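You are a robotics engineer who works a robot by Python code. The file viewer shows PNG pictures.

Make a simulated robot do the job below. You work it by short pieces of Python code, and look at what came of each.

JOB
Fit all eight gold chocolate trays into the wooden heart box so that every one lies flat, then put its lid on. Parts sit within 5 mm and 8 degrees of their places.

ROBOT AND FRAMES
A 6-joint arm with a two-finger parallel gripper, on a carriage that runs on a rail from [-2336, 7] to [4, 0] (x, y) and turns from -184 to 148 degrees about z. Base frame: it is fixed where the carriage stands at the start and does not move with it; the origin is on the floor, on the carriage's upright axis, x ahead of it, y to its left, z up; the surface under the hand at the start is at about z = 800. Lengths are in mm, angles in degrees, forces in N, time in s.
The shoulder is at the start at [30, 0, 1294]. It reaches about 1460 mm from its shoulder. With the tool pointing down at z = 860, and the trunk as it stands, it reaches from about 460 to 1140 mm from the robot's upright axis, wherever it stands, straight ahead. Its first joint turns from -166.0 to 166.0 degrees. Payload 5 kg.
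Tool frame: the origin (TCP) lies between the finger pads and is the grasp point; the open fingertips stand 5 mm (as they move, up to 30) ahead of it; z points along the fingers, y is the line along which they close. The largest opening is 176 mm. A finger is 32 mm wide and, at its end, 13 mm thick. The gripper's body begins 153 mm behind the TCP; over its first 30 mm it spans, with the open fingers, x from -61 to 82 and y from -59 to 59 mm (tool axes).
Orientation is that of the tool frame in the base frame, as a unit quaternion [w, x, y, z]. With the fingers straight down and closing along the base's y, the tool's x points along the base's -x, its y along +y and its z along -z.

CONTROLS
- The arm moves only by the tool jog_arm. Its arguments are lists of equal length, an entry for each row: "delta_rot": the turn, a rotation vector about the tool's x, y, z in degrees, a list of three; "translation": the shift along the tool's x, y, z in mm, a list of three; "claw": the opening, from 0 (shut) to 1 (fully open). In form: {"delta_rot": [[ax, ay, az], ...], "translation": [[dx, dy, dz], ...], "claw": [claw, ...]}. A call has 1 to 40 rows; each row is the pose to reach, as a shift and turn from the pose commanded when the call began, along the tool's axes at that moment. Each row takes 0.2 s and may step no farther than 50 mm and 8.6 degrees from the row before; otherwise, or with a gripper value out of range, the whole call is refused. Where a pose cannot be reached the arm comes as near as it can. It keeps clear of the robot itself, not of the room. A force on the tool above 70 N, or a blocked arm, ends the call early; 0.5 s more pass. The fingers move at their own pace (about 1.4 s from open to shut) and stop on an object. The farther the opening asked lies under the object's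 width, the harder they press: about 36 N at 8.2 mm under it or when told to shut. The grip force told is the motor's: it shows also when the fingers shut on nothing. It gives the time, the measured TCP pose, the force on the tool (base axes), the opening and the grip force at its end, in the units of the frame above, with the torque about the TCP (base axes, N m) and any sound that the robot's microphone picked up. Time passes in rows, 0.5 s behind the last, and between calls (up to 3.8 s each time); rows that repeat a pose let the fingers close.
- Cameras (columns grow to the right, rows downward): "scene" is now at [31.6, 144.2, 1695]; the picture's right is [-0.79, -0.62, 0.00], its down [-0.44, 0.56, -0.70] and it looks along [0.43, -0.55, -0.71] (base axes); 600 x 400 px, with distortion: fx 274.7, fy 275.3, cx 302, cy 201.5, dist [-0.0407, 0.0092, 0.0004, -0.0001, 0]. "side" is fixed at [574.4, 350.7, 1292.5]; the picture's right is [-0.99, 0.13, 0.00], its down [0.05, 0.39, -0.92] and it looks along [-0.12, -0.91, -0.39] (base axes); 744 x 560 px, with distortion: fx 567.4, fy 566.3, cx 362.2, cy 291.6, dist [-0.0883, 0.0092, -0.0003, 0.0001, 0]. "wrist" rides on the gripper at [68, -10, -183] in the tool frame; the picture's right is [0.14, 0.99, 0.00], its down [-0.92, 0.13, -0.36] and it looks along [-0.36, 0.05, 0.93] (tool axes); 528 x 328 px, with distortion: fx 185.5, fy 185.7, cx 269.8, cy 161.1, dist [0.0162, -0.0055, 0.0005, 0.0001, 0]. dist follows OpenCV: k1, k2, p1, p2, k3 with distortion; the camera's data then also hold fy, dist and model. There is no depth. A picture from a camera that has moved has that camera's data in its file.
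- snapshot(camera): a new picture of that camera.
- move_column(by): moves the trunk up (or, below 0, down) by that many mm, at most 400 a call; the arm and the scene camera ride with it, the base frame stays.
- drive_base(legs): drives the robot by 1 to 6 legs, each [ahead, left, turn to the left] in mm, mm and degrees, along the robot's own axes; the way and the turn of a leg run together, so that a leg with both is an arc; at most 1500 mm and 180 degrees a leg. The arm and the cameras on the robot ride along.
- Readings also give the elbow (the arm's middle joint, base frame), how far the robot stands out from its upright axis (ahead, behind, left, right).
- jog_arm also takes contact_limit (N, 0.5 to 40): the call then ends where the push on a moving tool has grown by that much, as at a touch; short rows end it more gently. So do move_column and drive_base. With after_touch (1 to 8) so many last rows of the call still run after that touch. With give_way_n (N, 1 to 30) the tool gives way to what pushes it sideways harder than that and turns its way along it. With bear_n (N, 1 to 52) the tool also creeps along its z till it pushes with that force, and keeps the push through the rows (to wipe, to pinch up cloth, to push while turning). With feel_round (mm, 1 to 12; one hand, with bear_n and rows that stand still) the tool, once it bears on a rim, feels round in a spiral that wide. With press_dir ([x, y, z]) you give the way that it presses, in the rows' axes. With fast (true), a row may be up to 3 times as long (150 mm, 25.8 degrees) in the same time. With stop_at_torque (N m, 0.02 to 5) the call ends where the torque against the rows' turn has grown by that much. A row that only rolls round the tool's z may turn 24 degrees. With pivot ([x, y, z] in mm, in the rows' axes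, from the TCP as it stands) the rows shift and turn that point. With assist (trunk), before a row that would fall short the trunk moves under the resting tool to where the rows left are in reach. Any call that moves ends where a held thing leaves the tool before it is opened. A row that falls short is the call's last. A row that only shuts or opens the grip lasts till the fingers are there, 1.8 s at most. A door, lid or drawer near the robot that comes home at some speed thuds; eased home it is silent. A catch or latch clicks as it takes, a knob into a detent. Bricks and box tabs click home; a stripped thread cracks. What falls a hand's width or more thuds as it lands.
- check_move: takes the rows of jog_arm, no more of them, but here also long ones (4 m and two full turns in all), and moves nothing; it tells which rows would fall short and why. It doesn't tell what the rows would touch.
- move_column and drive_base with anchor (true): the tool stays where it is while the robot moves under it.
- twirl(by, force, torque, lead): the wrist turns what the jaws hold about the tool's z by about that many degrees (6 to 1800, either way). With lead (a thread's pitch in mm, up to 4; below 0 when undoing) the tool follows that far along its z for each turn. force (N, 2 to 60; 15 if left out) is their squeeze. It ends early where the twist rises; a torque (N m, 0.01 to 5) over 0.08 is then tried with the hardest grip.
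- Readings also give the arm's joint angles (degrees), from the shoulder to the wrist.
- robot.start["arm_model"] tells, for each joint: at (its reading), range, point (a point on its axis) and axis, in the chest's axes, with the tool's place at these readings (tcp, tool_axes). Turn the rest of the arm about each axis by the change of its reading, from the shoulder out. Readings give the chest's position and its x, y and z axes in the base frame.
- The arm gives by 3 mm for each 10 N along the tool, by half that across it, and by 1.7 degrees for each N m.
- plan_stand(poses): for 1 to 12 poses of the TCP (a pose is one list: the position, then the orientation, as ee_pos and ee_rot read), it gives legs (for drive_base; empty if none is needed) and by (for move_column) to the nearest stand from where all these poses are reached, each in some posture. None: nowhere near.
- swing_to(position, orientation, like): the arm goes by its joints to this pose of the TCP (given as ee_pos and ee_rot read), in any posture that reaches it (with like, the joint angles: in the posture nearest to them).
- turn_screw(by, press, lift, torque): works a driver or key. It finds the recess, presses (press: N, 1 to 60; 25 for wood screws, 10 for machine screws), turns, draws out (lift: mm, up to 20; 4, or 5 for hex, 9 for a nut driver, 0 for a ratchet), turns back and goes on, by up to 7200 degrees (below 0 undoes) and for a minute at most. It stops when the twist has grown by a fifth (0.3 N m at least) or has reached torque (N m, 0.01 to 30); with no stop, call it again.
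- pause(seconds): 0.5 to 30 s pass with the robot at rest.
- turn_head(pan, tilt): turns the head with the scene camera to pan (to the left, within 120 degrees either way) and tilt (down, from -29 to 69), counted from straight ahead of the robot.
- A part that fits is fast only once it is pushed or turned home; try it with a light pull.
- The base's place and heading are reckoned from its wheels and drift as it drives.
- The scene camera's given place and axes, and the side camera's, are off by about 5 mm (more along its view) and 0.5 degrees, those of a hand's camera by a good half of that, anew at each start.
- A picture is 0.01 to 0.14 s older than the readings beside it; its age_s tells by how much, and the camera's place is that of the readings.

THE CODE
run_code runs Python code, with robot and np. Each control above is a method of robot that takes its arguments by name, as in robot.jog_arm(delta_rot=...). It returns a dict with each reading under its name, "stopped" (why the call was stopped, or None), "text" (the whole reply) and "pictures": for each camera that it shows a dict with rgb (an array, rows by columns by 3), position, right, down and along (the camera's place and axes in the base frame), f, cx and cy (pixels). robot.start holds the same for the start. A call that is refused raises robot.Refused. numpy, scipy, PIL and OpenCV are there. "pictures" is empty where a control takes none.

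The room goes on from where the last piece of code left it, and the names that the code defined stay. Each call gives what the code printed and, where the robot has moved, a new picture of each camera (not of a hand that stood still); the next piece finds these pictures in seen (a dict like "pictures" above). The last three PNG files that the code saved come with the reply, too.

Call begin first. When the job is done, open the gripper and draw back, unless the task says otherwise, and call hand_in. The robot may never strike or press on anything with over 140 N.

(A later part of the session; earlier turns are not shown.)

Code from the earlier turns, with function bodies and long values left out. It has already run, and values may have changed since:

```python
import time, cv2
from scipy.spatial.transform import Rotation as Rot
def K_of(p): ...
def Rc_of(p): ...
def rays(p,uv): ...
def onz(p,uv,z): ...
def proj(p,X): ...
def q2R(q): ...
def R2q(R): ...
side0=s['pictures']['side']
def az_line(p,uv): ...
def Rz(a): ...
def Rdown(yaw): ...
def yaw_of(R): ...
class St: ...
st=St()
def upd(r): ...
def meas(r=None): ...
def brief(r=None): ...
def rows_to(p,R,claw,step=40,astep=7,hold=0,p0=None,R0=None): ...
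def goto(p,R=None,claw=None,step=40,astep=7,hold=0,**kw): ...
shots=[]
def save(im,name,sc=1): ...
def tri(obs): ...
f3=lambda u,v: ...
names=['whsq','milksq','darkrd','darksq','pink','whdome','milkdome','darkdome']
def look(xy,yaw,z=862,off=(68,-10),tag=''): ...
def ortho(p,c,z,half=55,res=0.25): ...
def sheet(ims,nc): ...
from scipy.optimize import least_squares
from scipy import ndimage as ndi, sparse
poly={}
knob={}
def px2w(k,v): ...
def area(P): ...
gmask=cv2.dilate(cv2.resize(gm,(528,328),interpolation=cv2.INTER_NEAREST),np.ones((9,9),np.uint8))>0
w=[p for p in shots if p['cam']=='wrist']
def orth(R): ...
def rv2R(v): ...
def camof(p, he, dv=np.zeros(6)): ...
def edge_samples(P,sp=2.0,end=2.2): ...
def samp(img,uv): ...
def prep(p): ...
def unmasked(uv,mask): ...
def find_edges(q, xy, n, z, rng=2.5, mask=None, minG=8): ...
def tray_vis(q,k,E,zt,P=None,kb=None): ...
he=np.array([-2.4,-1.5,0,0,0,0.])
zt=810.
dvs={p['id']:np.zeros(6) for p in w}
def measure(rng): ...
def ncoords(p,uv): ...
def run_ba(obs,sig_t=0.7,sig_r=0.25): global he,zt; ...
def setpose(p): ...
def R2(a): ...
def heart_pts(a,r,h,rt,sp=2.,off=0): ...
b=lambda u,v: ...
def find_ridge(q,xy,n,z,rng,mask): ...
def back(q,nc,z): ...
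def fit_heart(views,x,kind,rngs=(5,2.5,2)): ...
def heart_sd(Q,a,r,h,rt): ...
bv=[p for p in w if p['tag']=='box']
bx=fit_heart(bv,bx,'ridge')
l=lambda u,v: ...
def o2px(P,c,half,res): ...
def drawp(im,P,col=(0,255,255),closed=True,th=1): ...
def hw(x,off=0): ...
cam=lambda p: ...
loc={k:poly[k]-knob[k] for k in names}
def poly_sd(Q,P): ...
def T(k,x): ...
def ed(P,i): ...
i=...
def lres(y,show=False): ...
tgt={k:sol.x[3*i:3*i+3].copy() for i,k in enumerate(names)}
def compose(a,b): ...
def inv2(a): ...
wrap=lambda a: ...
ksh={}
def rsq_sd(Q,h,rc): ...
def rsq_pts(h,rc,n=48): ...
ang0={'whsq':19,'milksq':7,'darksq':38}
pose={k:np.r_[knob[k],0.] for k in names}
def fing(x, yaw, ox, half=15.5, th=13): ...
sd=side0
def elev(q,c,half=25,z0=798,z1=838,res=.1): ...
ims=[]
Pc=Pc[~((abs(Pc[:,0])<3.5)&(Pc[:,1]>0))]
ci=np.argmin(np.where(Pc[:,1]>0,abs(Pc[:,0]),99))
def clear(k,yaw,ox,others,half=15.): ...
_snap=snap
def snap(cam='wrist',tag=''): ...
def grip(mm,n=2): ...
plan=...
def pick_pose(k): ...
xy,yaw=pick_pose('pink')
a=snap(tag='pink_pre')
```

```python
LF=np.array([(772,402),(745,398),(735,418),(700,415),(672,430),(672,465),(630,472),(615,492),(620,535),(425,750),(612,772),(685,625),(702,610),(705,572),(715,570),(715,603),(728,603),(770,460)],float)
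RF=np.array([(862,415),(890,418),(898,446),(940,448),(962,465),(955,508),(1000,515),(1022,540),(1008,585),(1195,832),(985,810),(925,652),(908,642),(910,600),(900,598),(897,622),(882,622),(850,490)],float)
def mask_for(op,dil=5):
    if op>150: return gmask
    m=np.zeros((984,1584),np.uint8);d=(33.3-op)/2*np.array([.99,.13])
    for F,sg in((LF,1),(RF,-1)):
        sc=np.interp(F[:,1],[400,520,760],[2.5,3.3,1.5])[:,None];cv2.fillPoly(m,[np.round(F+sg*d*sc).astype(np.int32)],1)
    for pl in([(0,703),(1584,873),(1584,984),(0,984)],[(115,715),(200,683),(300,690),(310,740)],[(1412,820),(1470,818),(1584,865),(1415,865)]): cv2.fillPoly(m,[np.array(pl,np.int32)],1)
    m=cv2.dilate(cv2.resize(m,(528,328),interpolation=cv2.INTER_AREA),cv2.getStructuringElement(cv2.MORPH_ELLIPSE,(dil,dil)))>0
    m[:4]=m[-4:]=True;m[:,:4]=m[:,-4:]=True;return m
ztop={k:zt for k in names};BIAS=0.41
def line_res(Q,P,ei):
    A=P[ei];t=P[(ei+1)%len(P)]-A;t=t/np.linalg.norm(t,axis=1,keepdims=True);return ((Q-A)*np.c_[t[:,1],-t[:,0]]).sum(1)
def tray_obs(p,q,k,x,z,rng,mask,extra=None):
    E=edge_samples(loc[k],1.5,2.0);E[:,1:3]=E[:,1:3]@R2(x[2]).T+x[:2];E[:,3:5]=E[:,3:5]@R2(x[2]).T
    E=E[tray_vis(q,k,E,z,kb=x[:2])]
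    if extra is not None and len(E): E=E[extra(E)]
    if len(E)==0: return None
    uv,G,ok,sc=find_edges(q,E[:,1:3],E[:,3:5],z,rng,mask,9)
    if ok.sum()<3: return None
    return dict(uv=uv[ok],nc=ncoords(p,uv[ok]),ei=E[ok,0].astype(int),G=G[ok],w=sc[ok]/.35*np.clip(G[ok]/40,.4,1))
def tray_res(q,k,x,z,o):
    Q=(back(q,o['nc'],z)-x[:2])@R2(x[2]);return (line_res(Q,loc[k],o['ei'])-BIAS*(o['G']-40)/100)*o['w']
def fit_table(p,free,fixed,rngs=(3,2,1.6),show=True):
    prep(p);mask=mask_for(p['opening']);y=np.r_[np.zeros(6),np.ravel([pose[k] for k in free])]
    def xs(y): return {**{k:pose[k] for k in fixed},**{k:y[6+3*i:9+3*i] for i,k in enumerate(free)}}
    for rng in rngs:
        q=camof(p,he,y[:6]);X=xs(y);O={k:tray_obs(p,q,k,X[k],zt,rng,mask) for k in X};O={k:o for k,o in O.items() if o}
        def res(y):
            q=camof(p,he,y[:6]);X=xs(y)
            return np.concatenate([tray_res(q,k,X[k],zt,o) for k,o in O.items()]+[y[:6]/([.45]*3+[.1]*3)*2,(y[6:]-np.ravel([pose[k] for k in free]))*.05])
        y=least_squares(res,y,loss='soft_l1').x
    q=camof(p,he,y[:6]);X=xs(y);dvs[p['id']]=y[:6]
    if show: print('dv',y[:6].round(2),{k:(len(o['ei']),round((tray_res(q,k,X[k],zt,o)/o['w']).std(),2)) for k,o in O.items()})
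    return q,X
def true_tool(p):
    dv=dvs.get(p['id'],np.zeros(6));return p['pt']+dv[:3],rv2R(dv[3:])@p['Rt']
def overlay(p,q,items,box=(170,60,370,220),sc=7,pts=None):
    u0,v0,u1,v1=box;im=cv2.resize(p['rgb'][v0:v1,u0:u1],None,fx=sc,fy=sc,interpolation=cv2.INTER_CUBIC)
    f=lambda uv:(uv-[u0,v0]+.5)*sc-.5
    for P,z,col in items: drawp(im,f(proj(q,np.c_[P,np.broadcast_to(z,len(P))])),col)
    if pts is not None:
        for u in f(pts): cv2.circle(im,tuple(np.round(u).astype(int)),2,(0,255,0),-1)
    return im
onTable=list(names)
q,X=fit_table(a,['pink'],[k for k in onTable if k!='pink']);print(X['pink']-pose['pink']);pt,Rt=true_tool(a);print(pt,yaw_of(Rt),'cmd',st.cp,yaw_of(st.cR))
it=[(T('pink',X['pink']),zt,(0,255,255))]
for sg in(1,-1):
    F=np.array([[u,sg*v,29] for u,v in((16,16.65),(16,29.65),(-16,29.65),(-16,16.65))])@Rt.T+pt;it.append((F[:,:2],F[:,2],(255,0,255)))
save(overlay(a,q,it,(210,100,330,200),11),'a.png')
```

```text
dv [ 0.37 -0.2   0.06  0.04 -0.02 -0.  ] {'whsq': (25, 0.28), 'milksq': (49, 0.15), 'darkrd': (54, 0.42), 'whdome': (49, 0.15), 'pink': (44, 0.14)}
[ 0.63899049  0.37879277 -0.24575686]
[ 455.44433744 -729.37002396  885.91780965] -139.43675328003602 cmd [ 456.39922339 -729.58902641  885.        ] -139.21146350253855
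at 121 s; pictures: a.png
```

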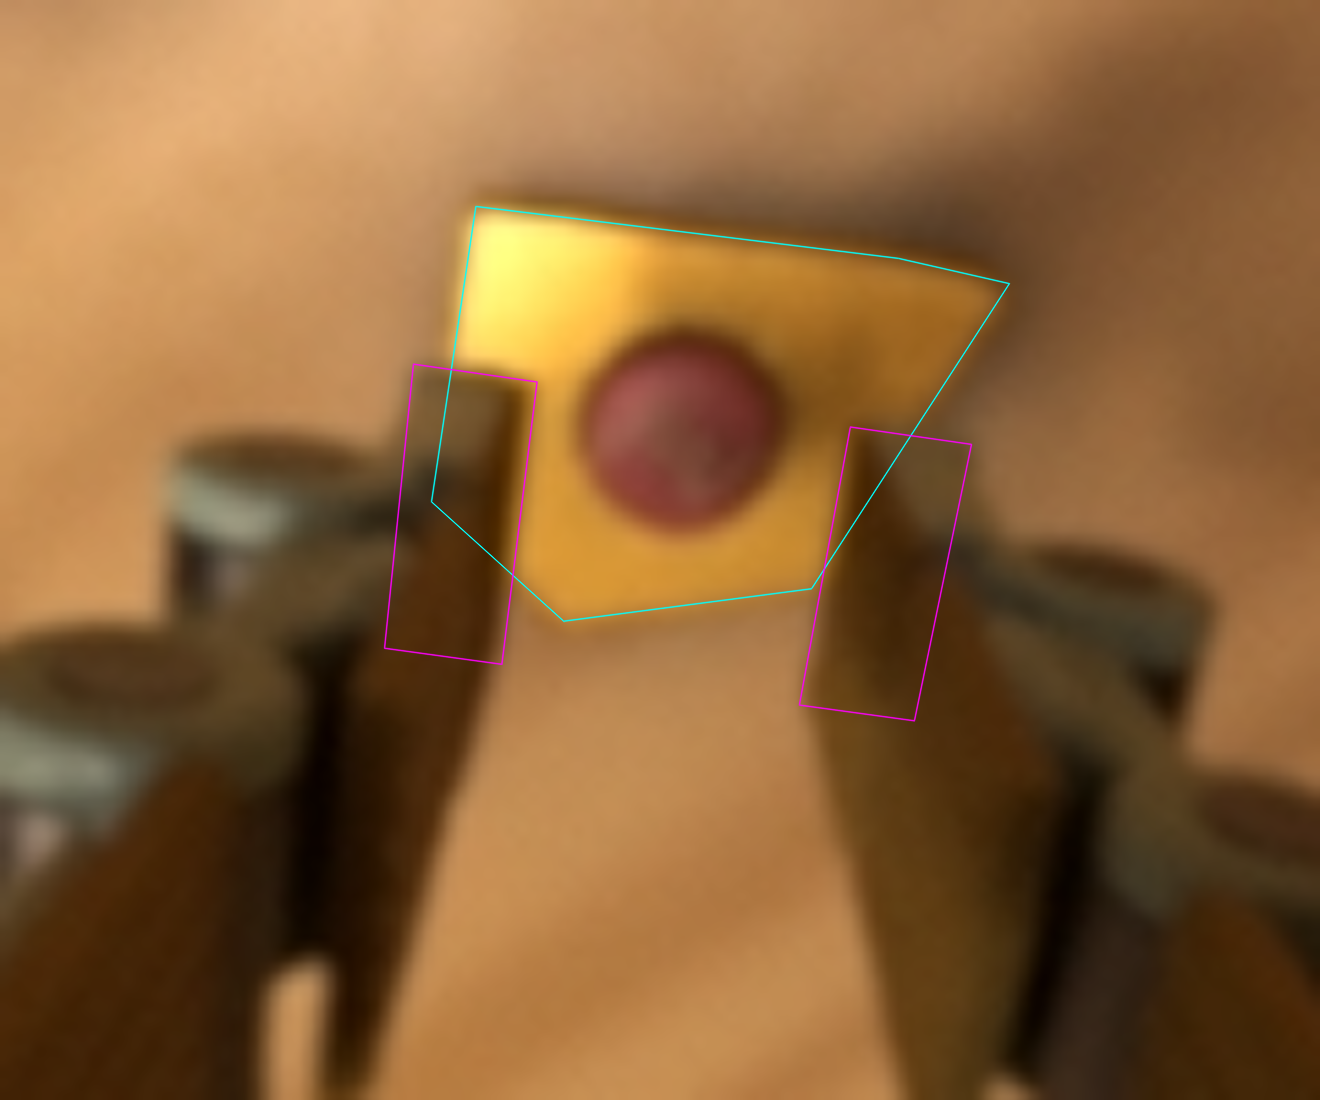

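```python
base=st.cp.copy()
def probe(d):
    goto(base+d,hold=2);a=snap(tag='test');q,X=fit_table(a,[],onTable,rngs=(2,1.6),show=False);pt,Rt=true_tool(a)
    tip=pt+Rt@[0,0,30]
    print(np.array(d),'tip',(tip-base+[0,0,30]).round(2),'read',(a['ee_pos']-base).round(1),'tilt',Rot.from_matrix(Rt@st.cR.T).as_rotvec(degrees=True).round(2))
for d in [(0,0,0),(.5,0,0),(1,0,0),(1.5,0,0),(2,0,0),(1.5,0,0),(1,0,0),(.5,0,0),(0,0,0),(0,.5,0),(0,1,0),(0,2,0),(0,1,0),(0,0,0),(0,0,-1),(0,0,-2),(0,0,-5),(0,0,-10),(0,0,-15),(0,0,-14),(0,0,-13),(0,0,-10)]: probe(np.array(d,float))
```

```text
[0. 0. 0.] tip [-0.98 -0.08  1.07] read [-0.8  0.4  0.5] tilt [-0.09 -0.08 -0.24]
[0.5 0.  0. ] tip [ 0.4  -0.27  1.59] read [ 0.7 -0.1  1. ] tilt [-0.08 -0.1  -0.22]
[1. 0. 0.] tip [1.28 0.31 1.08] read [1.2 0.8 0.8] tilt [-0.01 -0.1  -0.24]
[1.5 0.  0. ] tip [ 1.83 -0.3   0.41] read [1.9 0.3 0.2] tilt [-0.06 -0.07 -0.2 ]
[2. 0. 0.] tip [ 2.01 -0.53  0.15] read [1.9 0.4 0. ] tilt [-0.06 -0.11 -0.27]
[1.5 0.  0. ] tip [ 1.96 -0.46  0.17] read [1.9 0.4 0. ] tilt [-0.05 -0.09 -0.26]
[1. 0. 0.] tip [ 0.4  -0.17  0.66] read [0.8 1.5 0. ] tilt [ 0.02 -0.06 -0.23]
[0.5 0.  0. ] tip [ 0.43 -0.18  0.84] read [0.8 1.5 0.1] tilt [ 0.02 -0.03 -0.22]
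[0. 0. 0.] tip [ 0.38 -0.38 -0.08] read [-0.1  0.1 -0.7] tilt [ 0.06 -0.09 -0.27]
[0.  0.5 0. ] tip [ 0.21 -0.17  0.23] read [-0.1 -0.  -0.7] tilt [-0.04 -0.07 -0.24]
[0. 1. 0.] tip [-0.33  0.55 -0.16] read [-0.2  0.1 -2. ] tilt [-0.   -0.09 -0.25]
[0. 2. 0.] tip [0.14 1.36 0.28] read [0.1 1.2 0.3] tilt [-0.07 -0.14 -0.25]
[0. 1. 0.] tip [-0.48  0.65  0.11] read [-0.4  1.3 -0.6] tilt [-0.02 -0.11 -0.25]
[0. 0. 0.] tip [ 0.21 -0.2  -0.04] read [ 0.2 -0.6  0.1] tilt [-0.02 -0.1  -0.26]
[ 0.  0. -1.] tip [ 0.06 -0.07 -1.08] read [-0.1  1.3 -2.5] tilt [-0.1  -0.11 -0.27]
[ 0.  0. -2.] tip [ 0.04 -0.1  -2.06] read [-0.3  0.7 -2.5] tilt [-0.02 -0.1  -0.25]
[ 0.  0. -5.] tip [-0.82 -0.71 -5.08] read [-1.6 -1.3 -5.3] tilt [-0.07 -0.13 -0.23]
[  0.   0. -10.] tip [-0.73 -0.55 -9.74] read [ -0.2  -0.7 -11. ] tilt [-0.13 -0.09 -0.19]
[  0.   0. -15.] tip [ -1.16   0.43 -14.92] read [ -1.    1.9 -16. ] tilt [-0.12 -0.08 -0.2 ]
[  0.   0. -14.] tip [ -0.86   0.09 -14.55] read [ -0.7   1.5 -15.8] tilt [-0.12 -0.08 -0.18]
[  0.   0. -13.] tip [ -0.56   0.05 -13.66] read [  1.8   0.6 -13.8] tilt [-0.15 -0.03 -0.18]
[  0.   0. -10.] tip [ -0.95   0.08 -10.5 ] read [ -1.    1.5 -10.4] tilt [-0.18 -0.12 -0.2 ]
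at 137 s; pictures: scene, wrist, side
```

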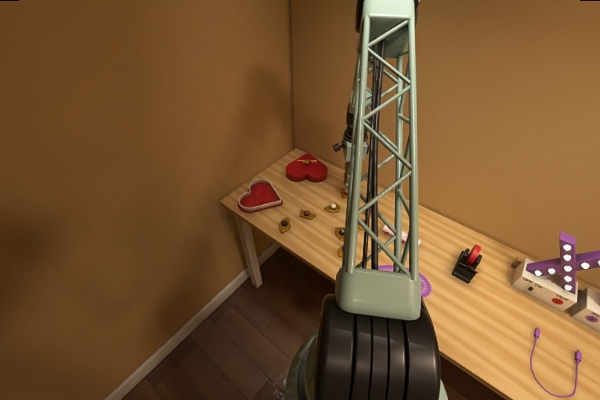

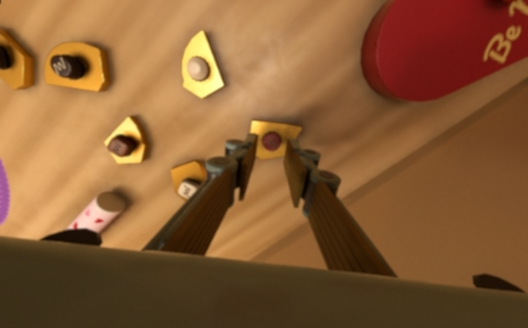

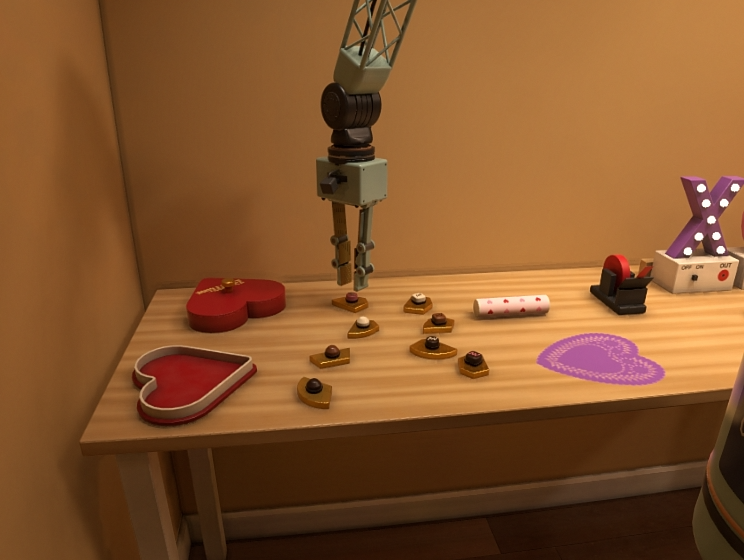

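```python
xy,yaw=pick_pose('pink')
goto([xy[0]+.7,xy[1],848],yaw,step=8,hold=2,contact_limit=6);brief()
a=snap(tag='pre');q,X=fit_table(a,[],onTable);pt,Rt=true_tool(a);print(pt-[*xy,848])
r=goto([xy[0]+.7,xy[1],832],yaw,step=1,contact_limit=3);brief();print(r['text'])
a=snap(tag='touch');q,X=fit_table(a,[],onTable);pt,Rt=true_tool(a);print(pt,pt[:2]-xy)
save(overlay(a,q,[(T('pink',pose['pink']),zt,(0,255,255))],(210,100,330,200),10),'a.png')
```

```text
pos [ 456.4 -729.6  847.9] yaw -139.40 tilt 0.16 F [0.1, 0.7, 0.0] M [-0.04, 0.01, 0.0] open 33.3 grip 0.0 stop None
dv [ 0.46  0.   -0.03 -0.15 -0.01 -0.01] {'whsq': (19, 0.15), 'milksq': (48, 0.15), 'darkrd': (49, 0.3), 'pink': (31, 0.49), 'whdome': (41, 0.16)}
[ 0.36106578  0.22031805 -0.25414302]
pos [ 457.4 -730.4  840.4] yaw -139.40 tilt 0.16 F [0.7, 0.7, 0.5] M [0.02, -0.04, 0.01] open 34.0 grip 0.0 stop stopped in row 9: the force on the tool changed by as much as was asked; the commanded pose now lies on the row's line, as far along as the tool got
t: 140.7
ee_pos: [457.4, -730.4, 840.4]
ee_rot: [0.001, 0.938, 0.347, 0.001]
contact_force: [0.7, 0.7, 0.5]
moment: [0.02, -0.04, 0.01]
opening: 34.0
finger_force: 0.0
joint angles: [59.7, 60.8, 0.0, 91.9, 0.0, 27.2, 79.8]
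elbow: [327.8, -508.2, 1572.2]
joints allow a turn about the tool's z of: [90.0, -250.0]
trunk travel left (down, up): [-261.0, 89.0]
robot x, y, heading: [-3.6, -1.0, 0.0]
stands out: [526.0, 2567.0, 337.0, 800.0]
chest position: [0.2, 1.6, 1294.5]
chest axes: [[1.0, 0.0, 0.0], [0.0, 1.0, 0.0], [0.0, 0.0, 1.0]]
head pan, tilt: [-51.9, 45.3]
stopped in row 9: the force on the tool changed by as much as was asked; the commanded pose now lies on the row's line, as far along as the tool got
dv [ 0.07  1.04 -0.14 -0.07  0.01  0.08] {'whsq': (19, 0.16), 'milksq': (46, 0.12), 'darkrd': (50, 0.25), 'pink': (31, 0.78), 'whdome': (41, 0.16)}
[ 456.52265445 -729.19313494  841.54304035] [0.12343105 0.39589147]
at 141 s; pictures: scene, wrist, side, a.png
```

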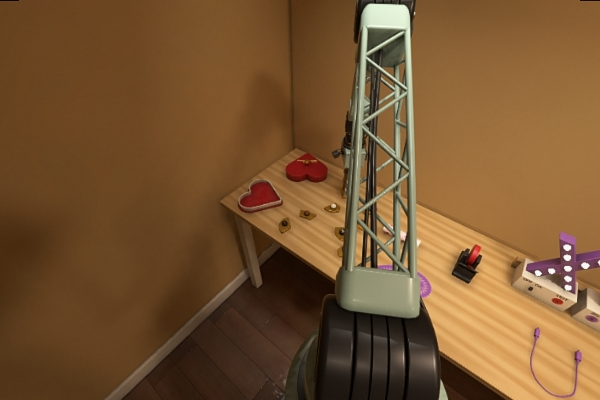

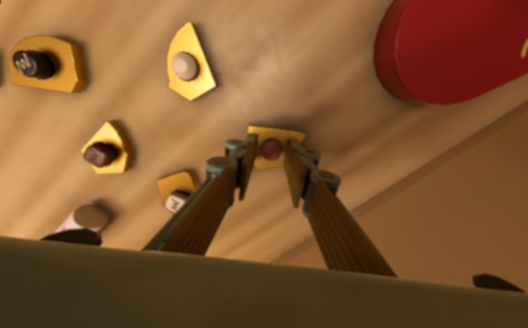

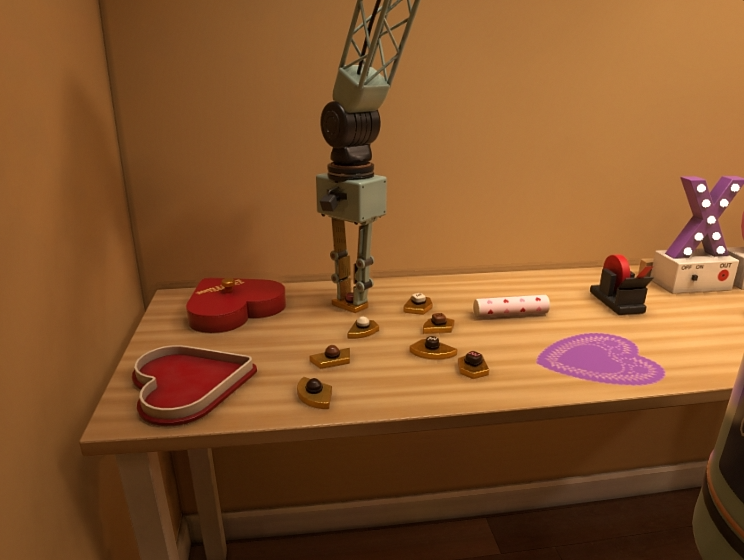

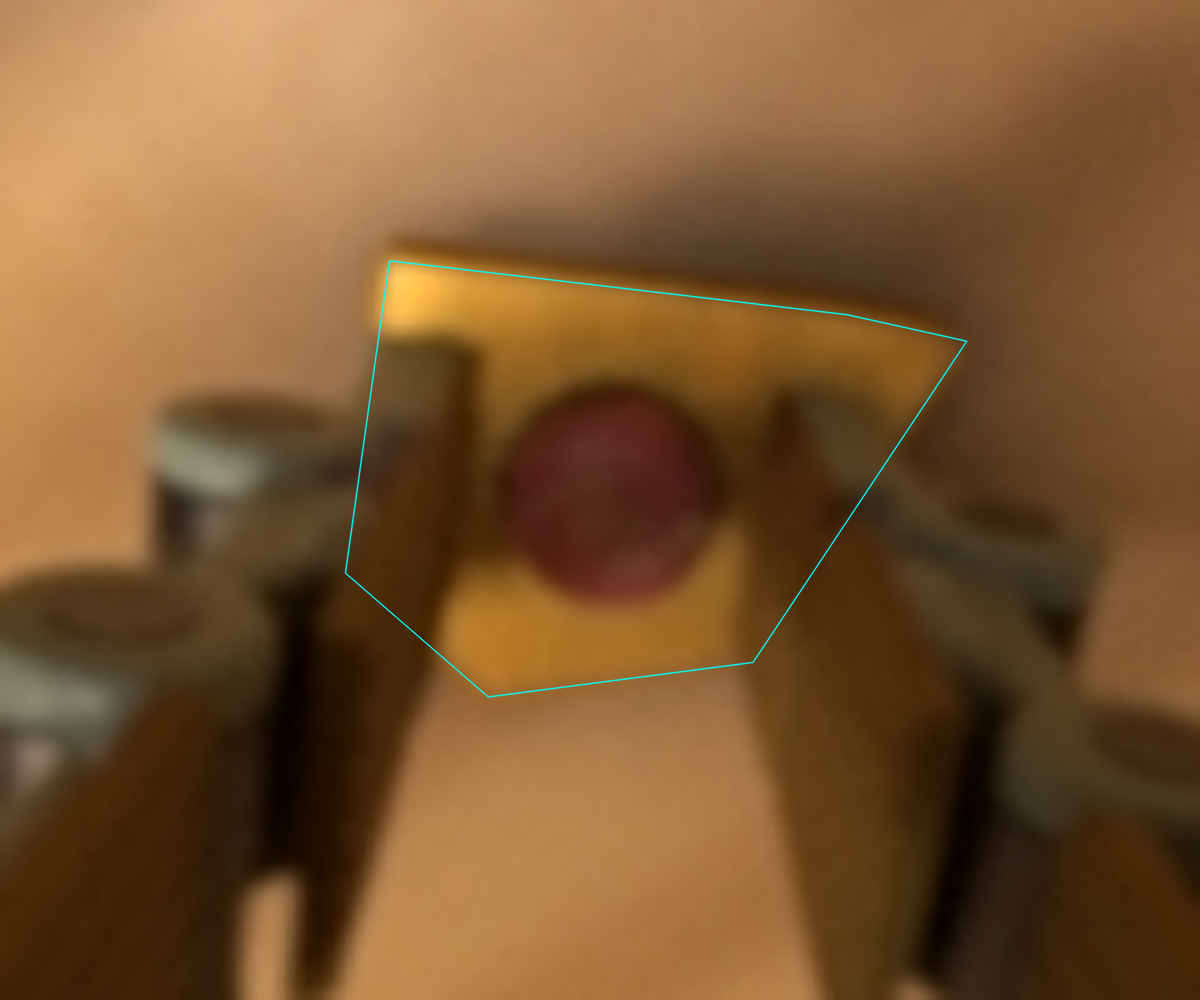

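```python
ZTOUCH=840.7
goto(st.cp+[0,0,2.5],step=2,hold=2);brief()
a0=snap(tag='pregrip')
for mm in(29,26,23,20):
    r=grip(mm,3);print(mm,end=' ');brief()
a1=snap(tag='gripped')
q0,_=fit_table(a0,[],[k for k in onTable if k!='pink']);q1,_=fit_table(a1,[],[k for k in onTable if k!='pink'])
print(true_tool(a0)[0],true_tool(a1)[0])
save(np.hstack([overlay(a,q,[(T('pink',pose['pink']),zt,(0,255,255))],(225,110,320,190),10) for a,q in((a0,q0),(a1,q1))]),'a.png')
```

```text
pos [ 458.1 -729.7  843.1] yaw -139.40 tilt 0.16 F [-0.7, -0.4, -0.2] M [0.02, 0.03, 0.0] open 33.7 grip 0.1 stop None
29 pos [ 458.  -729.7  843.2] yaw -139.40 tilt 0.16 F [-0.7, 0.6, -0.7] M [0.01, 0.02, -0.02] open 28.8 grip 0.1 stop None
26 pos [ 458.1 -729.7  843.2] yaw -139.40 tilt 0.16 F [0.9, -0.4, -0.8] M [0.03, 0.0, 0.01] open 25.8 grip 0.0 stop None
23 pos [ 458.1 -729.7  843.3] yaw -139.40 tilt 0.16 F [0.3, 0.0, 0.0] M [0.01, -0.01, 0.01] open 23.8 grip 2.3 stop None
20 pos [ 458.1 -729.7  843.2] yaw -139.40 tilt 0.16 F [0.0, -0.2, 0.5] M [0.03, -0.02, -0.04] open 23.8 grip 11.5 stop None
dv [-0.62  0.7   0.1  -0.05  0.04  0.07] {'whsq': (19, 0.17), 'milksq': (47, 0.14), 'darkrd': (49, 0.22), 'whdome': (41, 0.14)}
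dv [-0.73  0.71  0.12 -0.03  0.04  0.07] {'whsq': (19, 0.12), 'milksq': (47, 0.15), 'darkrd': (49, 0.23), 'whdome': (41, 0.14)}
[ 456.59727915 -729.19105502  843.32060076] [ 456.50126845 -729.15080499  843.4010831 ]
at 146 s; pictures: scene, wrist, side, a.png
```

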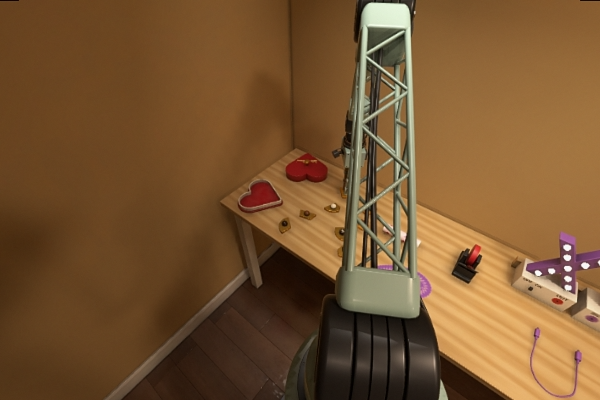

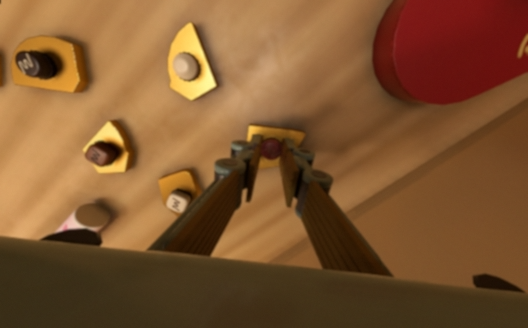

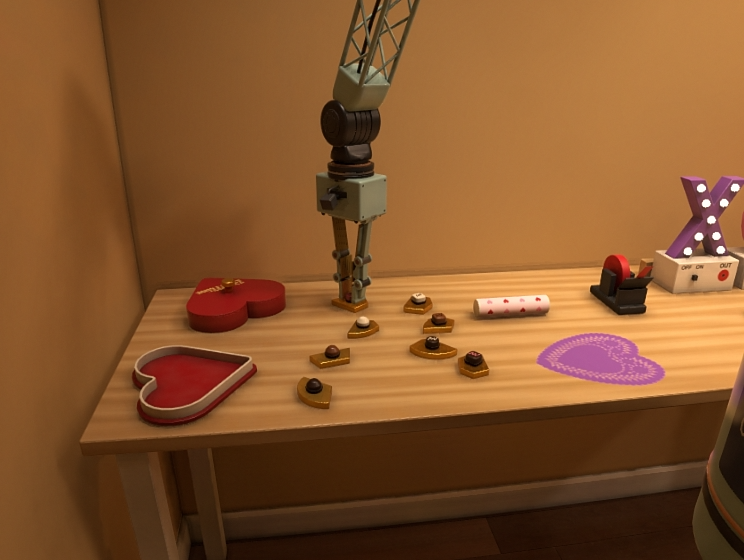

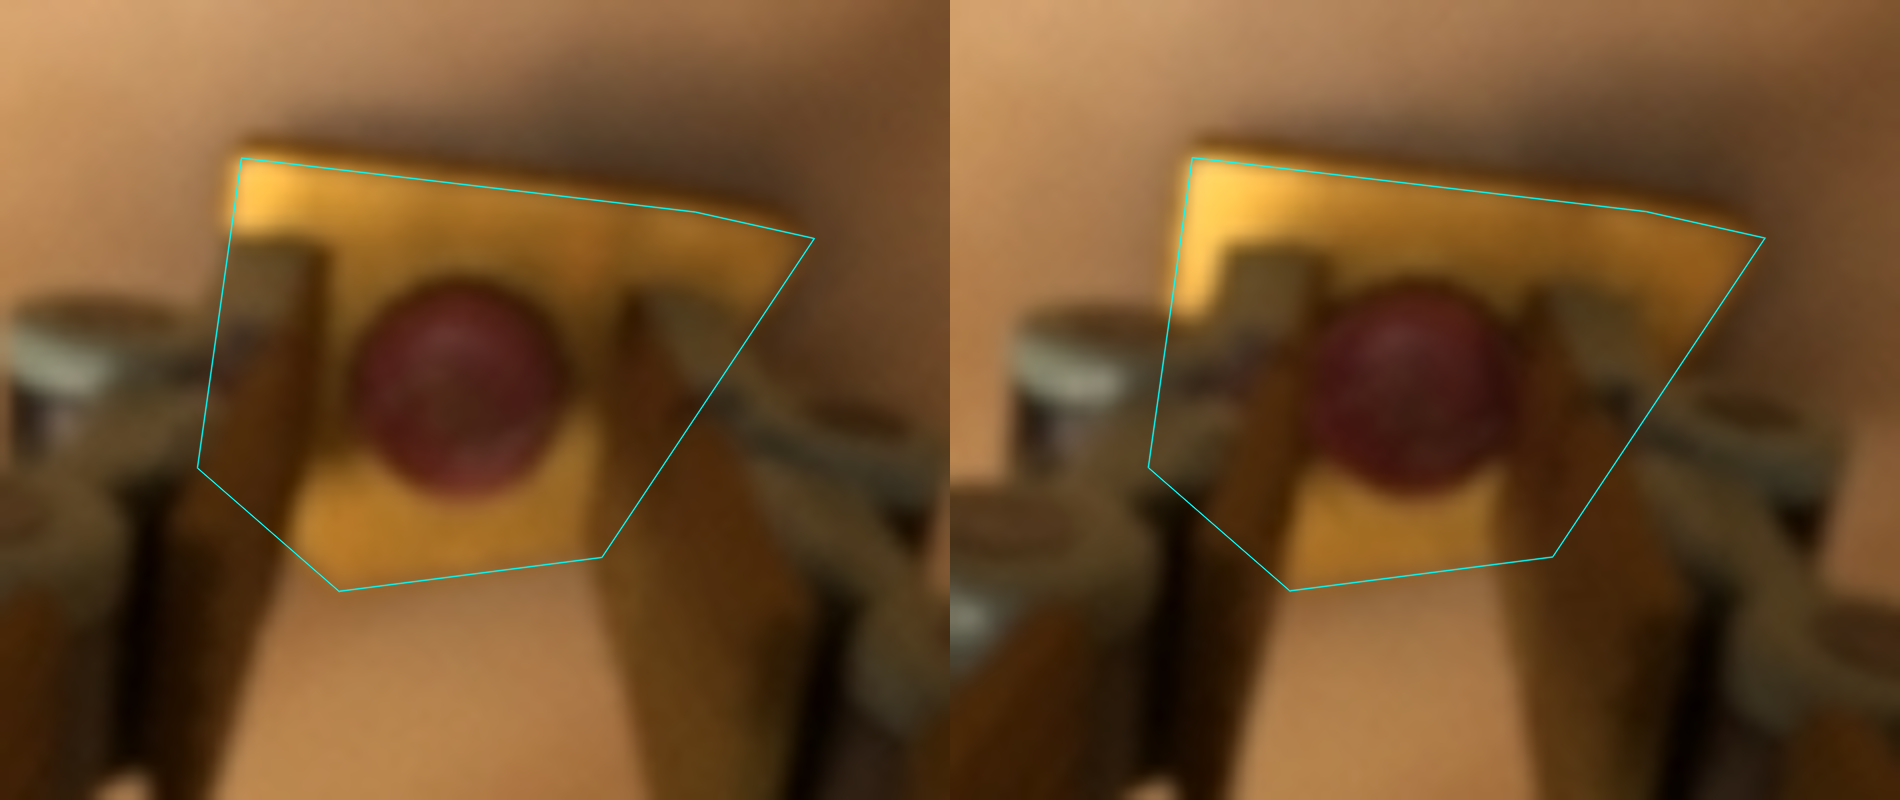

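```python
grip(18.5,3);brief()
pg,Rg=true_tool(a1)
goto(st.cp+[0,0,12],step=4,hold=1);brief()
goto([st.cp[0],st.cp[1],910],step=15,hold=3);brief()
a2=snap(tag='held');sdp=snap('side')
# in-hand pose: tray-top frame in the tool frame
def T4(R,p): M=np.eye(4);M[:3,:3]=R;M[:3,3]=p;return M
def tray4(x,z): return T4(Rz(x[2]),[x[0],x[1],z])
H0=np.linalg.inv(T4(Rg,pg))@tray4(pose['pink'],zt);print(H0.round(3))
def held_outline(k,H,p,dz=0):
    pt,Rt=true_tool(p);M=T4(Rt,pt)@H;return np.c_[loc[k],np.full(len(loc[k]),dz)]@M[:3,:3].T+M[:3,3]
q2=cam(a2);Wt=held_outline('pink',H0,a2);Wb=held_outline('pink',H0,a2,-10)
im1=overlay(a2,q2,[(Wt[:,:2],Wt[:,2],(0,255,255))],(225,110,320,190),10)
uv=proj(sdp,[Wt.mean(0)])[0].round().astype(int)
im2=cv2.resize(sdp['rgb'][uv[1]-50:uv[1]+30,uv[0]-45:uv[0]+45],None,fx=10,fy=10,interpolation=cv2.INTER_CUBIC)
save(np.hstack([im1,im2]),'a.png')
```

```text
pos [ 458.  -729.7  843.2] yaw -139.40 tilt 0.16 F [-0.2, -0.4, -0.2] M [-0.02, 0.0, 0.01] open 23.8 grip 17.2 stop None
pos [ 457.2 -730.   855.2] yaw -139.40 tilt 0.16 F [-0.7, 0.3, -0.8] M [0.0, 0.02, -0.02] open 23.8 grip 17.7 stop None
pos [ 457.4 -729.6  911. ] yaw -139.40 tilt 0.16 F [0.3, 0.8, 0.5] M [0.0, 0.02, -0.01] open 23.8 grip 16.6 stop None
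[[ 0.758  0.652 -0.001  1.681]
 [ 0.652 -0.758  0.001  0.219]
 [-0.    -0.002 -1.    33.63 ]
 [ 0.     0.     0.     1.   ]]
at 149 s; pictures: scene, wrist, side, a.png
```

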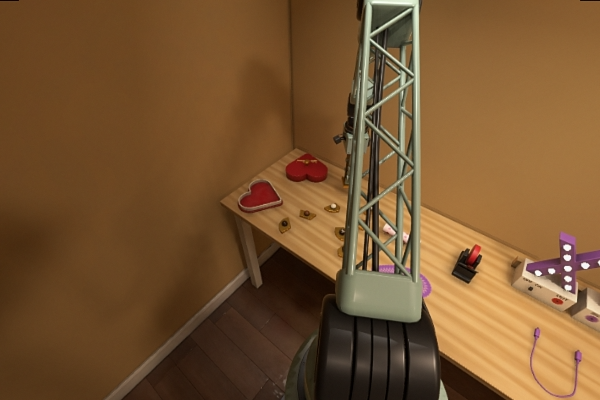

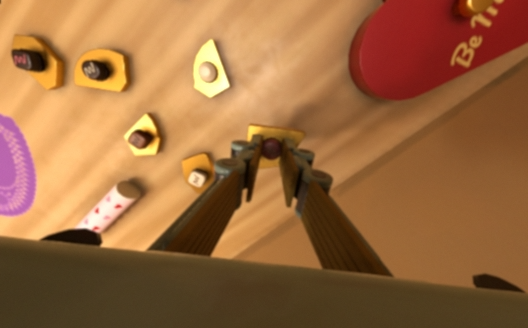

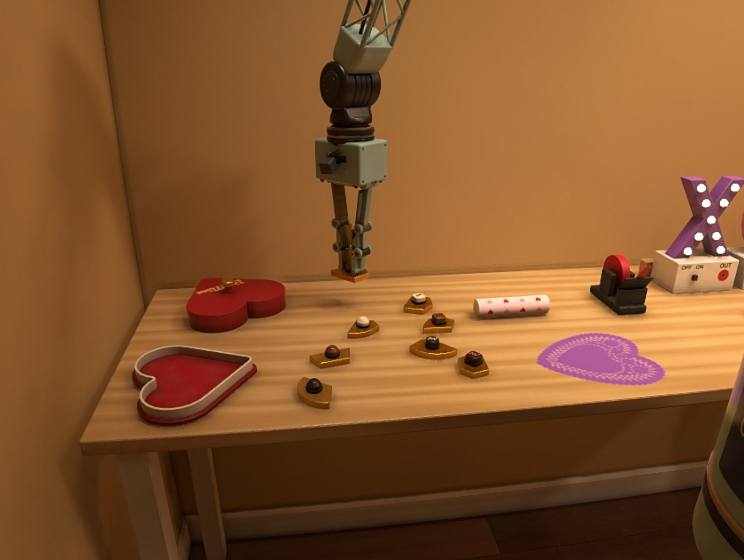

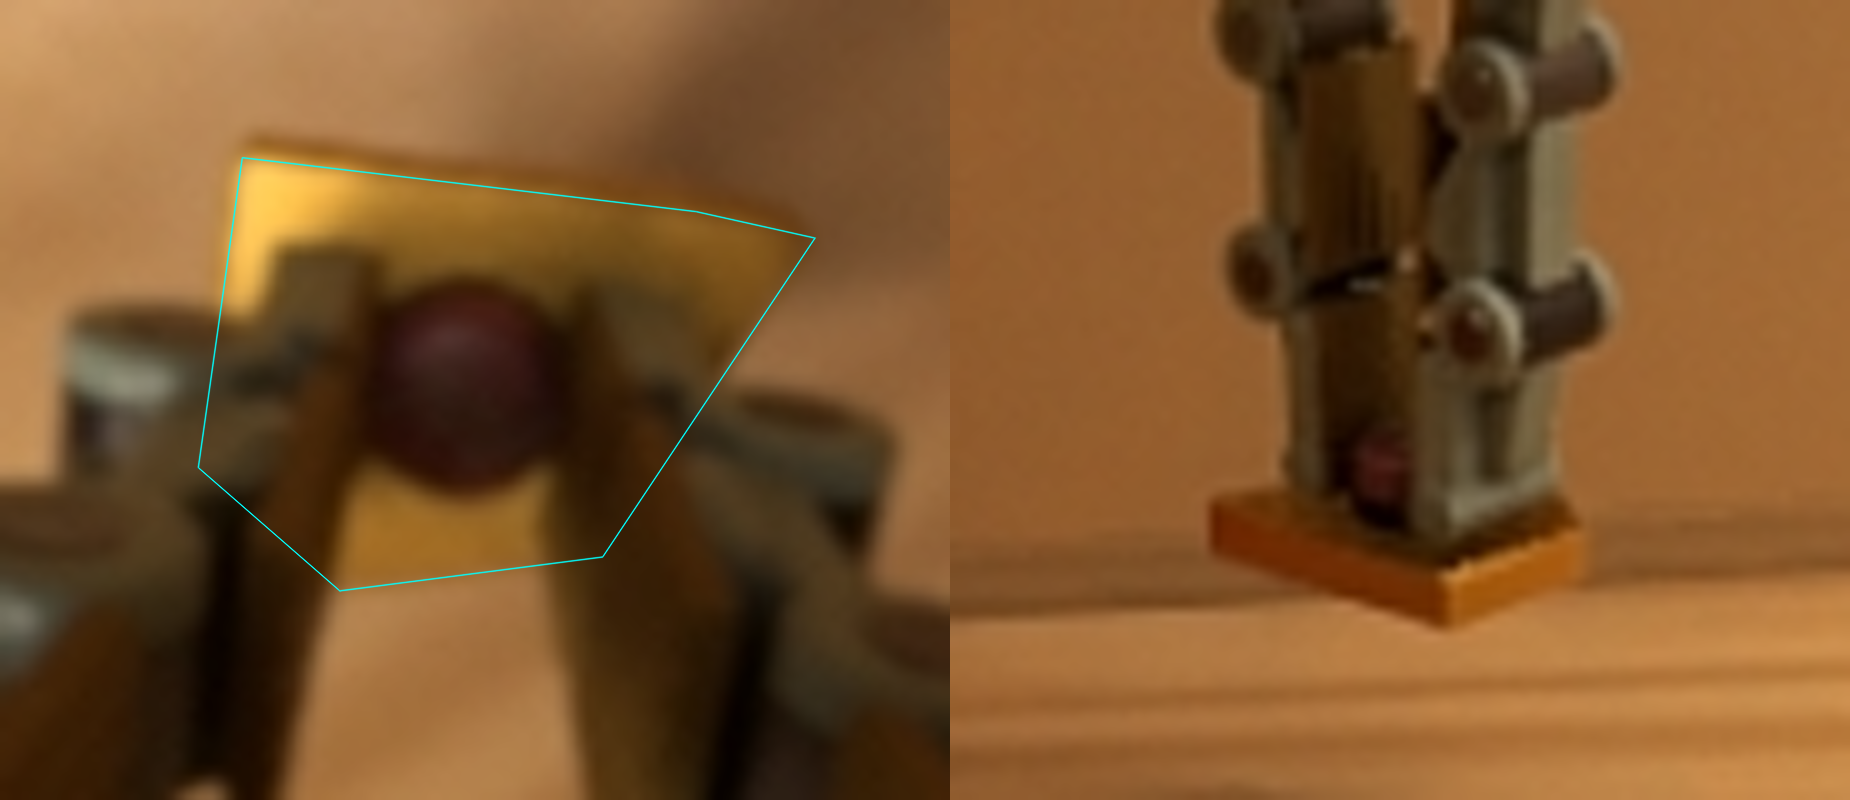

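```python
def lin(p):
    if 'lin' not in p:
        f=(p['rgb']/255.)**2.2;p['lin']=np.stack([ndi.spline_filter(f[...,c]) for c in range(3)],-1).astype(np.float32)
    return p['lin']
TH=10.
def sil_obs(p,q,k,M,rng,mask,wv,rel=0.0):
    # silhouette of tray k (frame M, top face) by a colour feature wv that rises outward
    E=edge_samples(loc[k],1.2,1.8);P=np.c_[E[:,1:3],0*E[:,0]]@M[:3,:3].T+M[:3,3];N=np.c_[E[:,3:5],0*E[:,0]]@M[:3,:3].T
    d=q['position']-P;near=(d*N).sum(1)>0;dz=np.where(near,-TH+.3,-.3);X=P+dz[:,None]*M[:3,2]
    ok=np.ones(len(X),bool);d=q['position']-X
    for h in(0,5,10,15):
        Y=X+d*((h-dz)/d[:,2])[:,None];ok&=near|(np.linalg.norm(Y[:,:2]-M[:2,3],axis=1)>(16.5 if 'sq' in k else 14.5))
    uv=proj(q,X);tt=proj(q,X+np.cross(M[:3,2],N)*.5)-uv;tt/=np.linalg.norm(tt,axis=1,keepdims=True)
    nn=np.c_[tt[:,1],-tt[:,0]];dn=proj(q,X+N*.5)-uv;nn*=np.sign((nn*dn).sum(1))[:,None];sc=(nn*dn).sum(1)*2
    s_=np.arange(-rng-1.5,rng+1.51,.125);L=lin(p)
    pr=sum(samp(L,uv[:,None]+nn[:,None]*s_[None,:,None]+tt[:,None]*o) for o in(-.8,0,.8))/3
    f=pr@np.array(wv);g=f[:,8:]-f[:,:-8];sg=s_[4:-4];gi=np.where(abs(sg)<=rng,g,-9);j=gi.argmax(1);G=gi.max(1)
    wg=np.clip(g-.5*G[:,None],0,None)*(abs(sg[None]-sg[j][:,None])<1.6);off=(wg*sg).sum(1)/np.maximum(wg.sum(1),1e-9)
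    ok&=(abs(sg[j])<rng-.1)&(G>.003)&unmasked(uv,mask)&unmasked(uv+nn*1.5,mask)&(pr[...,0].max(1)<1.5)
    u=(uv+nn*off[:,None])[ok]
    if len(u)<3: return None
    return dict(uv=u,nc=ncoords(p,u),ei=E[ok,0].astype(int),dz=dz[ok],w=sc[ok]/.35*np.clip(G[ok]/.012,.3,1),G=G[ok])
def sil_res(q,k,M,o):
    Mi=np.linalg.inv(M);C=Mi[:3,:3]@q['position']+Mi[:3,3];d=o['nc']@Rc_of(q).T@Mi[:3,:3].T
    Q=C[:2]+d[:,:2]*((o['dz']-C[2])/d[:,2])[:,None];return line_res(Q,loc[k],o['ei'])
WT=(0,-.08,1)     # gold against table
def fit_sil(p,q,k,M,mask,wv=WT,rngs=(2.5,1.8,1.5),off0=0.,soff=.15):
    y=np.zeros(4);y[3]=off0
    Mx=lambda y:M@T4(Rz(y[2]),[y[0],y[1],0])
    for rng in rngs:
        o=sil_obs(p,q,k,Mx(y),rng,mask,wv)
        if o is None: return None
        sol=least_squares(lambda y:np.r_[(sil_res(q,k,Mx(y),o)-y[3])*o['w'],(y[3]-off0)/soff*2,y[:3]*.1],y,loss='soft_l1');y=sol.x
    e=sil_res(q,k,Mx(y),o)-y[3];cov=np.linalg.inv(sol.jac.T@sol.jac)
    return dict(M=Mx(y),y=y,n=len(e),rms=e.std(),sd=np.sqrt(np.diag(cov))*2,o=o)
for p in [p for p in shots if p['tag'] in('t2','t3','pink_pre','pre','pregrip')]:
    q=cam(p);out=[]
    for k in names:
        uv=proj(q,[[*knob[k],zt]])
        if not unmasked(uv,np.zeros((328,528),bool))[0] or np.linalg.norm(knob[k]-q['position'][:2])>150: continue
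        f=fit_sil(p,q,k,tray4(pose[k],zt),mask_for(p['opening']),soff=1)
        if f: print(p['tag'],k,f['y'].round(2),f['n'],round(f['rms'],2),f['sd'].round(2))
for p in(a1,a2):
    pt,Rt=true_tool(p);f=fit_sil(p,cam(p),'pink',T4(Rt,pt)@H0,mask_for(p['opening']),soff=1);print(p['tag'],f['y'].round(2),f['n'],round(f['rms'],2),f['sd'].round(2))
W=np.c_[loc['pink'],np.zeros(6)]@f['M'][:3,:3].T+f['M'][:3,3]
save(overlay(a2,q2,[(W[:,:2],W[:,2],(0,255,255))],(225,110,320,190),10,f['o']['uv']),'a.png')
```

```text
t2 whsq [ 1.02 -0.19 -0.5   1.48] 34 0.19 [0.76 0.28 0.91 0.42]
t2 milksq [ 3.69  3.94 -2.11 -0.55] 82 0.74 [0.36 0.23 0.77 0.17]
t2 darkrd [-0.43 -0.42 -0.26  1.51] 125 0.23 [0.2  0.15 0.39 0.11]
t2 whdome [-0.34 -0.27  0.31  1.85] 108 0.25 [0.22 0.21 0.62 0.16]
t3 whdome [ 0.84  0.04 -0.79  1.55] 86 0.2 [0.23 0.21 0.47 0.14]
t3 milkdome [-0.53 -0.4   0.88  1.5 ] 125 0.18 [0.21 0.13 0.35 0.11]
t3 darkdome [-0.94 -0.36  0.72  1.5 ] 119 0.31 [0.19 0.26 0.46 0.16]
pink_pre pink [ 8.48 -7.11  1.04  0.49] 22 0.29 [8.8  7.26 1.71 1.46]
pink_pre whdome [-4.59 -1.11 -2.62 -0.02] 74 1.06 [0.84 0.26 1.05 0.42]
pre pink [-0.17  0.25  0.15  1.66] 61 0.14 [0.71 0.66 0.63 0.17]
pre whdome [0.04 0.15 0.84 1.49] 11 0.08 [0.4  0.59 1.   0.39]
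pregrip pink [ 2.78 -1.76  0.14  1.03] 77 0.35 [0.38 0.31 0.66 0.15]
pregrip whdome [ 0.7  -1.57  0.31  0.01] 17 0.11 [0.68 1.2  0.87 1.  ]
gripped [ 2.97 -2.17 -0.23  1.1 ] 70 0.23 [0.37 0.31 0.7  0.17]
held [-0.5   0.81 -0.13  1.25] 85 0.22 [0.27 0.19 0.57 0.12]
at 149 s; pictures: a.png
```

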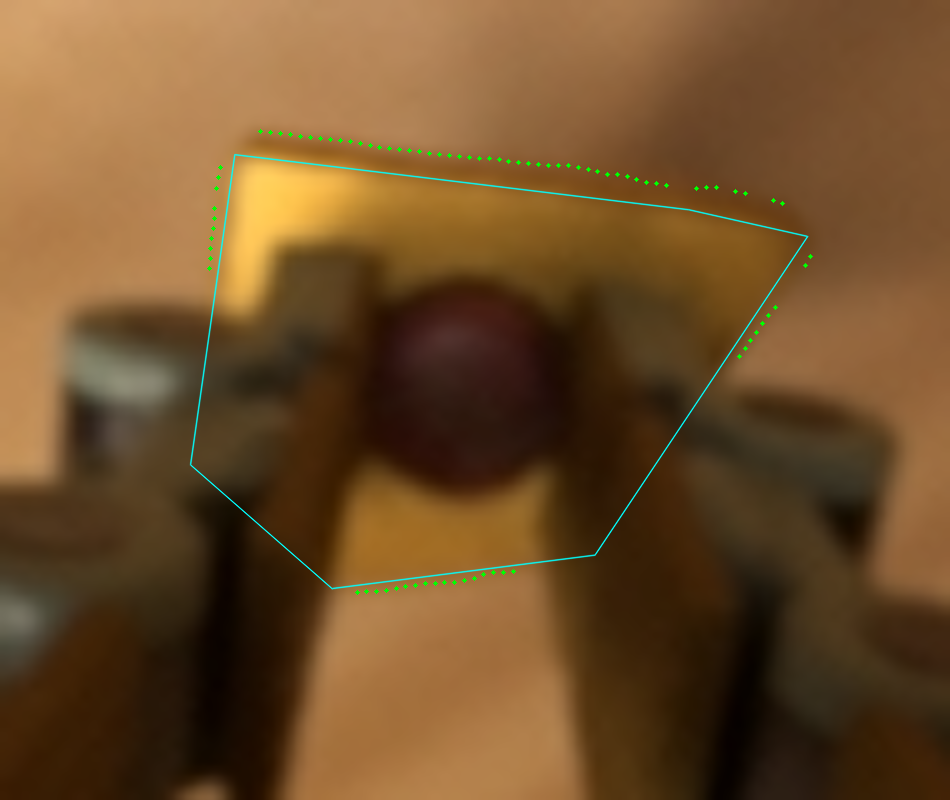

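```python
import matplotlib
matplotlib.use('Agg')
import matplotlib.pyplot as plt
fig,axs=plt.subplots(3,4,figsize=(18,12));axs=axs.ravel()
def prof(p,q,A,B,z,s_):
    t=(B-A)/np.linalg.norm(B-A);n=np.array([t[1],-t[0]]);f=np.linspace(.2,.8,40)[:,None];P=A*(1-f)+B*f
    Y=P[:,None]+n*s_[None,:,None];uv=proj(q,np.c_[Y.reshape(-1,2),np.full(Y.size//2,z)]).reshape(40,-1,2)
    return samp(prep(p),uv).mean(0),(q['position'][:2]-A)@n
s_=np.arange(-6,6.01,.1);i=0
for sid,k,e in[(2,'milkdome',0),(2,'darkdome',0),(1,'pink',2),(2,'whdome',1),(3,'milkdome',3),(12,'darkdome',0),(32,'whsq',2),(0,'milksq',6)]:
    p=shots[sid];A,B=ed(poly[k],e);pr,d=prof(p,cam(p),A,B,zt,s_)
    for c in range(3): axs[i].plot(s_,pr[:,c],'rgb'[c])
    axs[i].grid();axs[i].set_title('%d %s cam side %.0f'%(sid,k,d));i+=1
Hh=heart_pts(*bx[4:],sp=2)[0]
for p,(ia,ib) in[(bv[0],(12,55)),(bv[0],(-55,-12)),(bv[1],(-55,-12)),(bv[5],(12,55))]:
    A=R2(bx[2])@Hh[ia]+bx[:2];B=R2(bx[2])@Hh[ib]+bx[:2];s2=np.arange(-12,12,.1);pr,d=prof(p,cam(p),A,B,bx[3],s2)
    for c in range(3): axs[i].plot(s2,pr[:,c],'rgb'[c])
    axs[i].grid();axs[i].set_title('rim cam side %.0f'%d);i+=1
plt.tight_layout();plt.savefig('a.png',dpi=90)
```

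```text
Traceback (most recent call last):
  File "code26", line 2, in <module>
    import matplotlib
ModuleNotFoundError: No module named 'matplotlib'
at 149 s; pictures: none, as the robot has not moved
```

```python
def plot(s_,pr,title):
    im=np.full((400,480,3),255,np.uint8);X=lambda s:(s-s_[0])/(s_[-1]-s_[0])*479
    for g in range(int(np.ceil(s_[0])),int(s_[-1])+1): cv2.line(im,(int(X(g)),0),(int(X(g)),399),(0,0,0) if g==0 else (215,215,215),1)
    for c,col in enumerate([(255,0,0),(0,160,0),(0,0,255)]): drawp(im,np.c_[X(s_),395-pr[:,c]*1.45],col,False,2)
    cv2.putText(im,title,(5,18),0,.6,(0,0,0),1);cv2.rectangle(im,(0,0),(479,399),(0,0,0),2);return im
def prof(p,q,A,B,z,s_):
    t=(B-A)/np.linalg.norm(B-A);n=np.array([t[1],-t[0]]);f=np.linspace(.2,.8,40)[:,None];P=A*(1-f)+B*f
    Y=P[:,None]+n*s_[None,:,None];uv=proj(q,np.c_[Y.reshape(-1,2),np.full(Y.size//2,z)]).reshape(40,-1,2)
    return samp(prep(p),uv).mean(0),(q['position'][:2]-A)@n
s_=np.arange(-6,6.01,.1);ims=[]
for sid,k,e in[(2,'milkdome',1),(2,'darkdome',0),(1,'pink',2),(2,'whdome',1),(3,'milkdome',3),(4,'darkdome',0),(32,'whsq',2),(0,'milksq',7)]:
    p=shots[sid];A,B=ed(poly[k],e);pr,d=prof(p,cam(p),A,B,zt,s_);ims.append(plot(s_,pr,'%d %s cam side %.0f'%(sid,k,d)))
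Hh=heart_pts(*bx[4:],sp=2)[0]
for p,(ia,ib) in[(bv[0],(12,55)),(bv[0],(-55,-12)),(bv[1],(-55,-12)),(bv[5],(12,55))]:
    A=R2(bx[2])@Hh[ia]+bx[:2];B=R2(bx[2])@Hh[ib]+bx[:2];s2=np.arange(-10,10,.1);pr,d=prof(p,cam(p),A,B,bx[3],s2);ims.append(plot(s2,pr,'rim cam side %.0f'%d))
save(sheet(ims,4),'a.png')
```

```text
at 149 s; pictures: a.png
```

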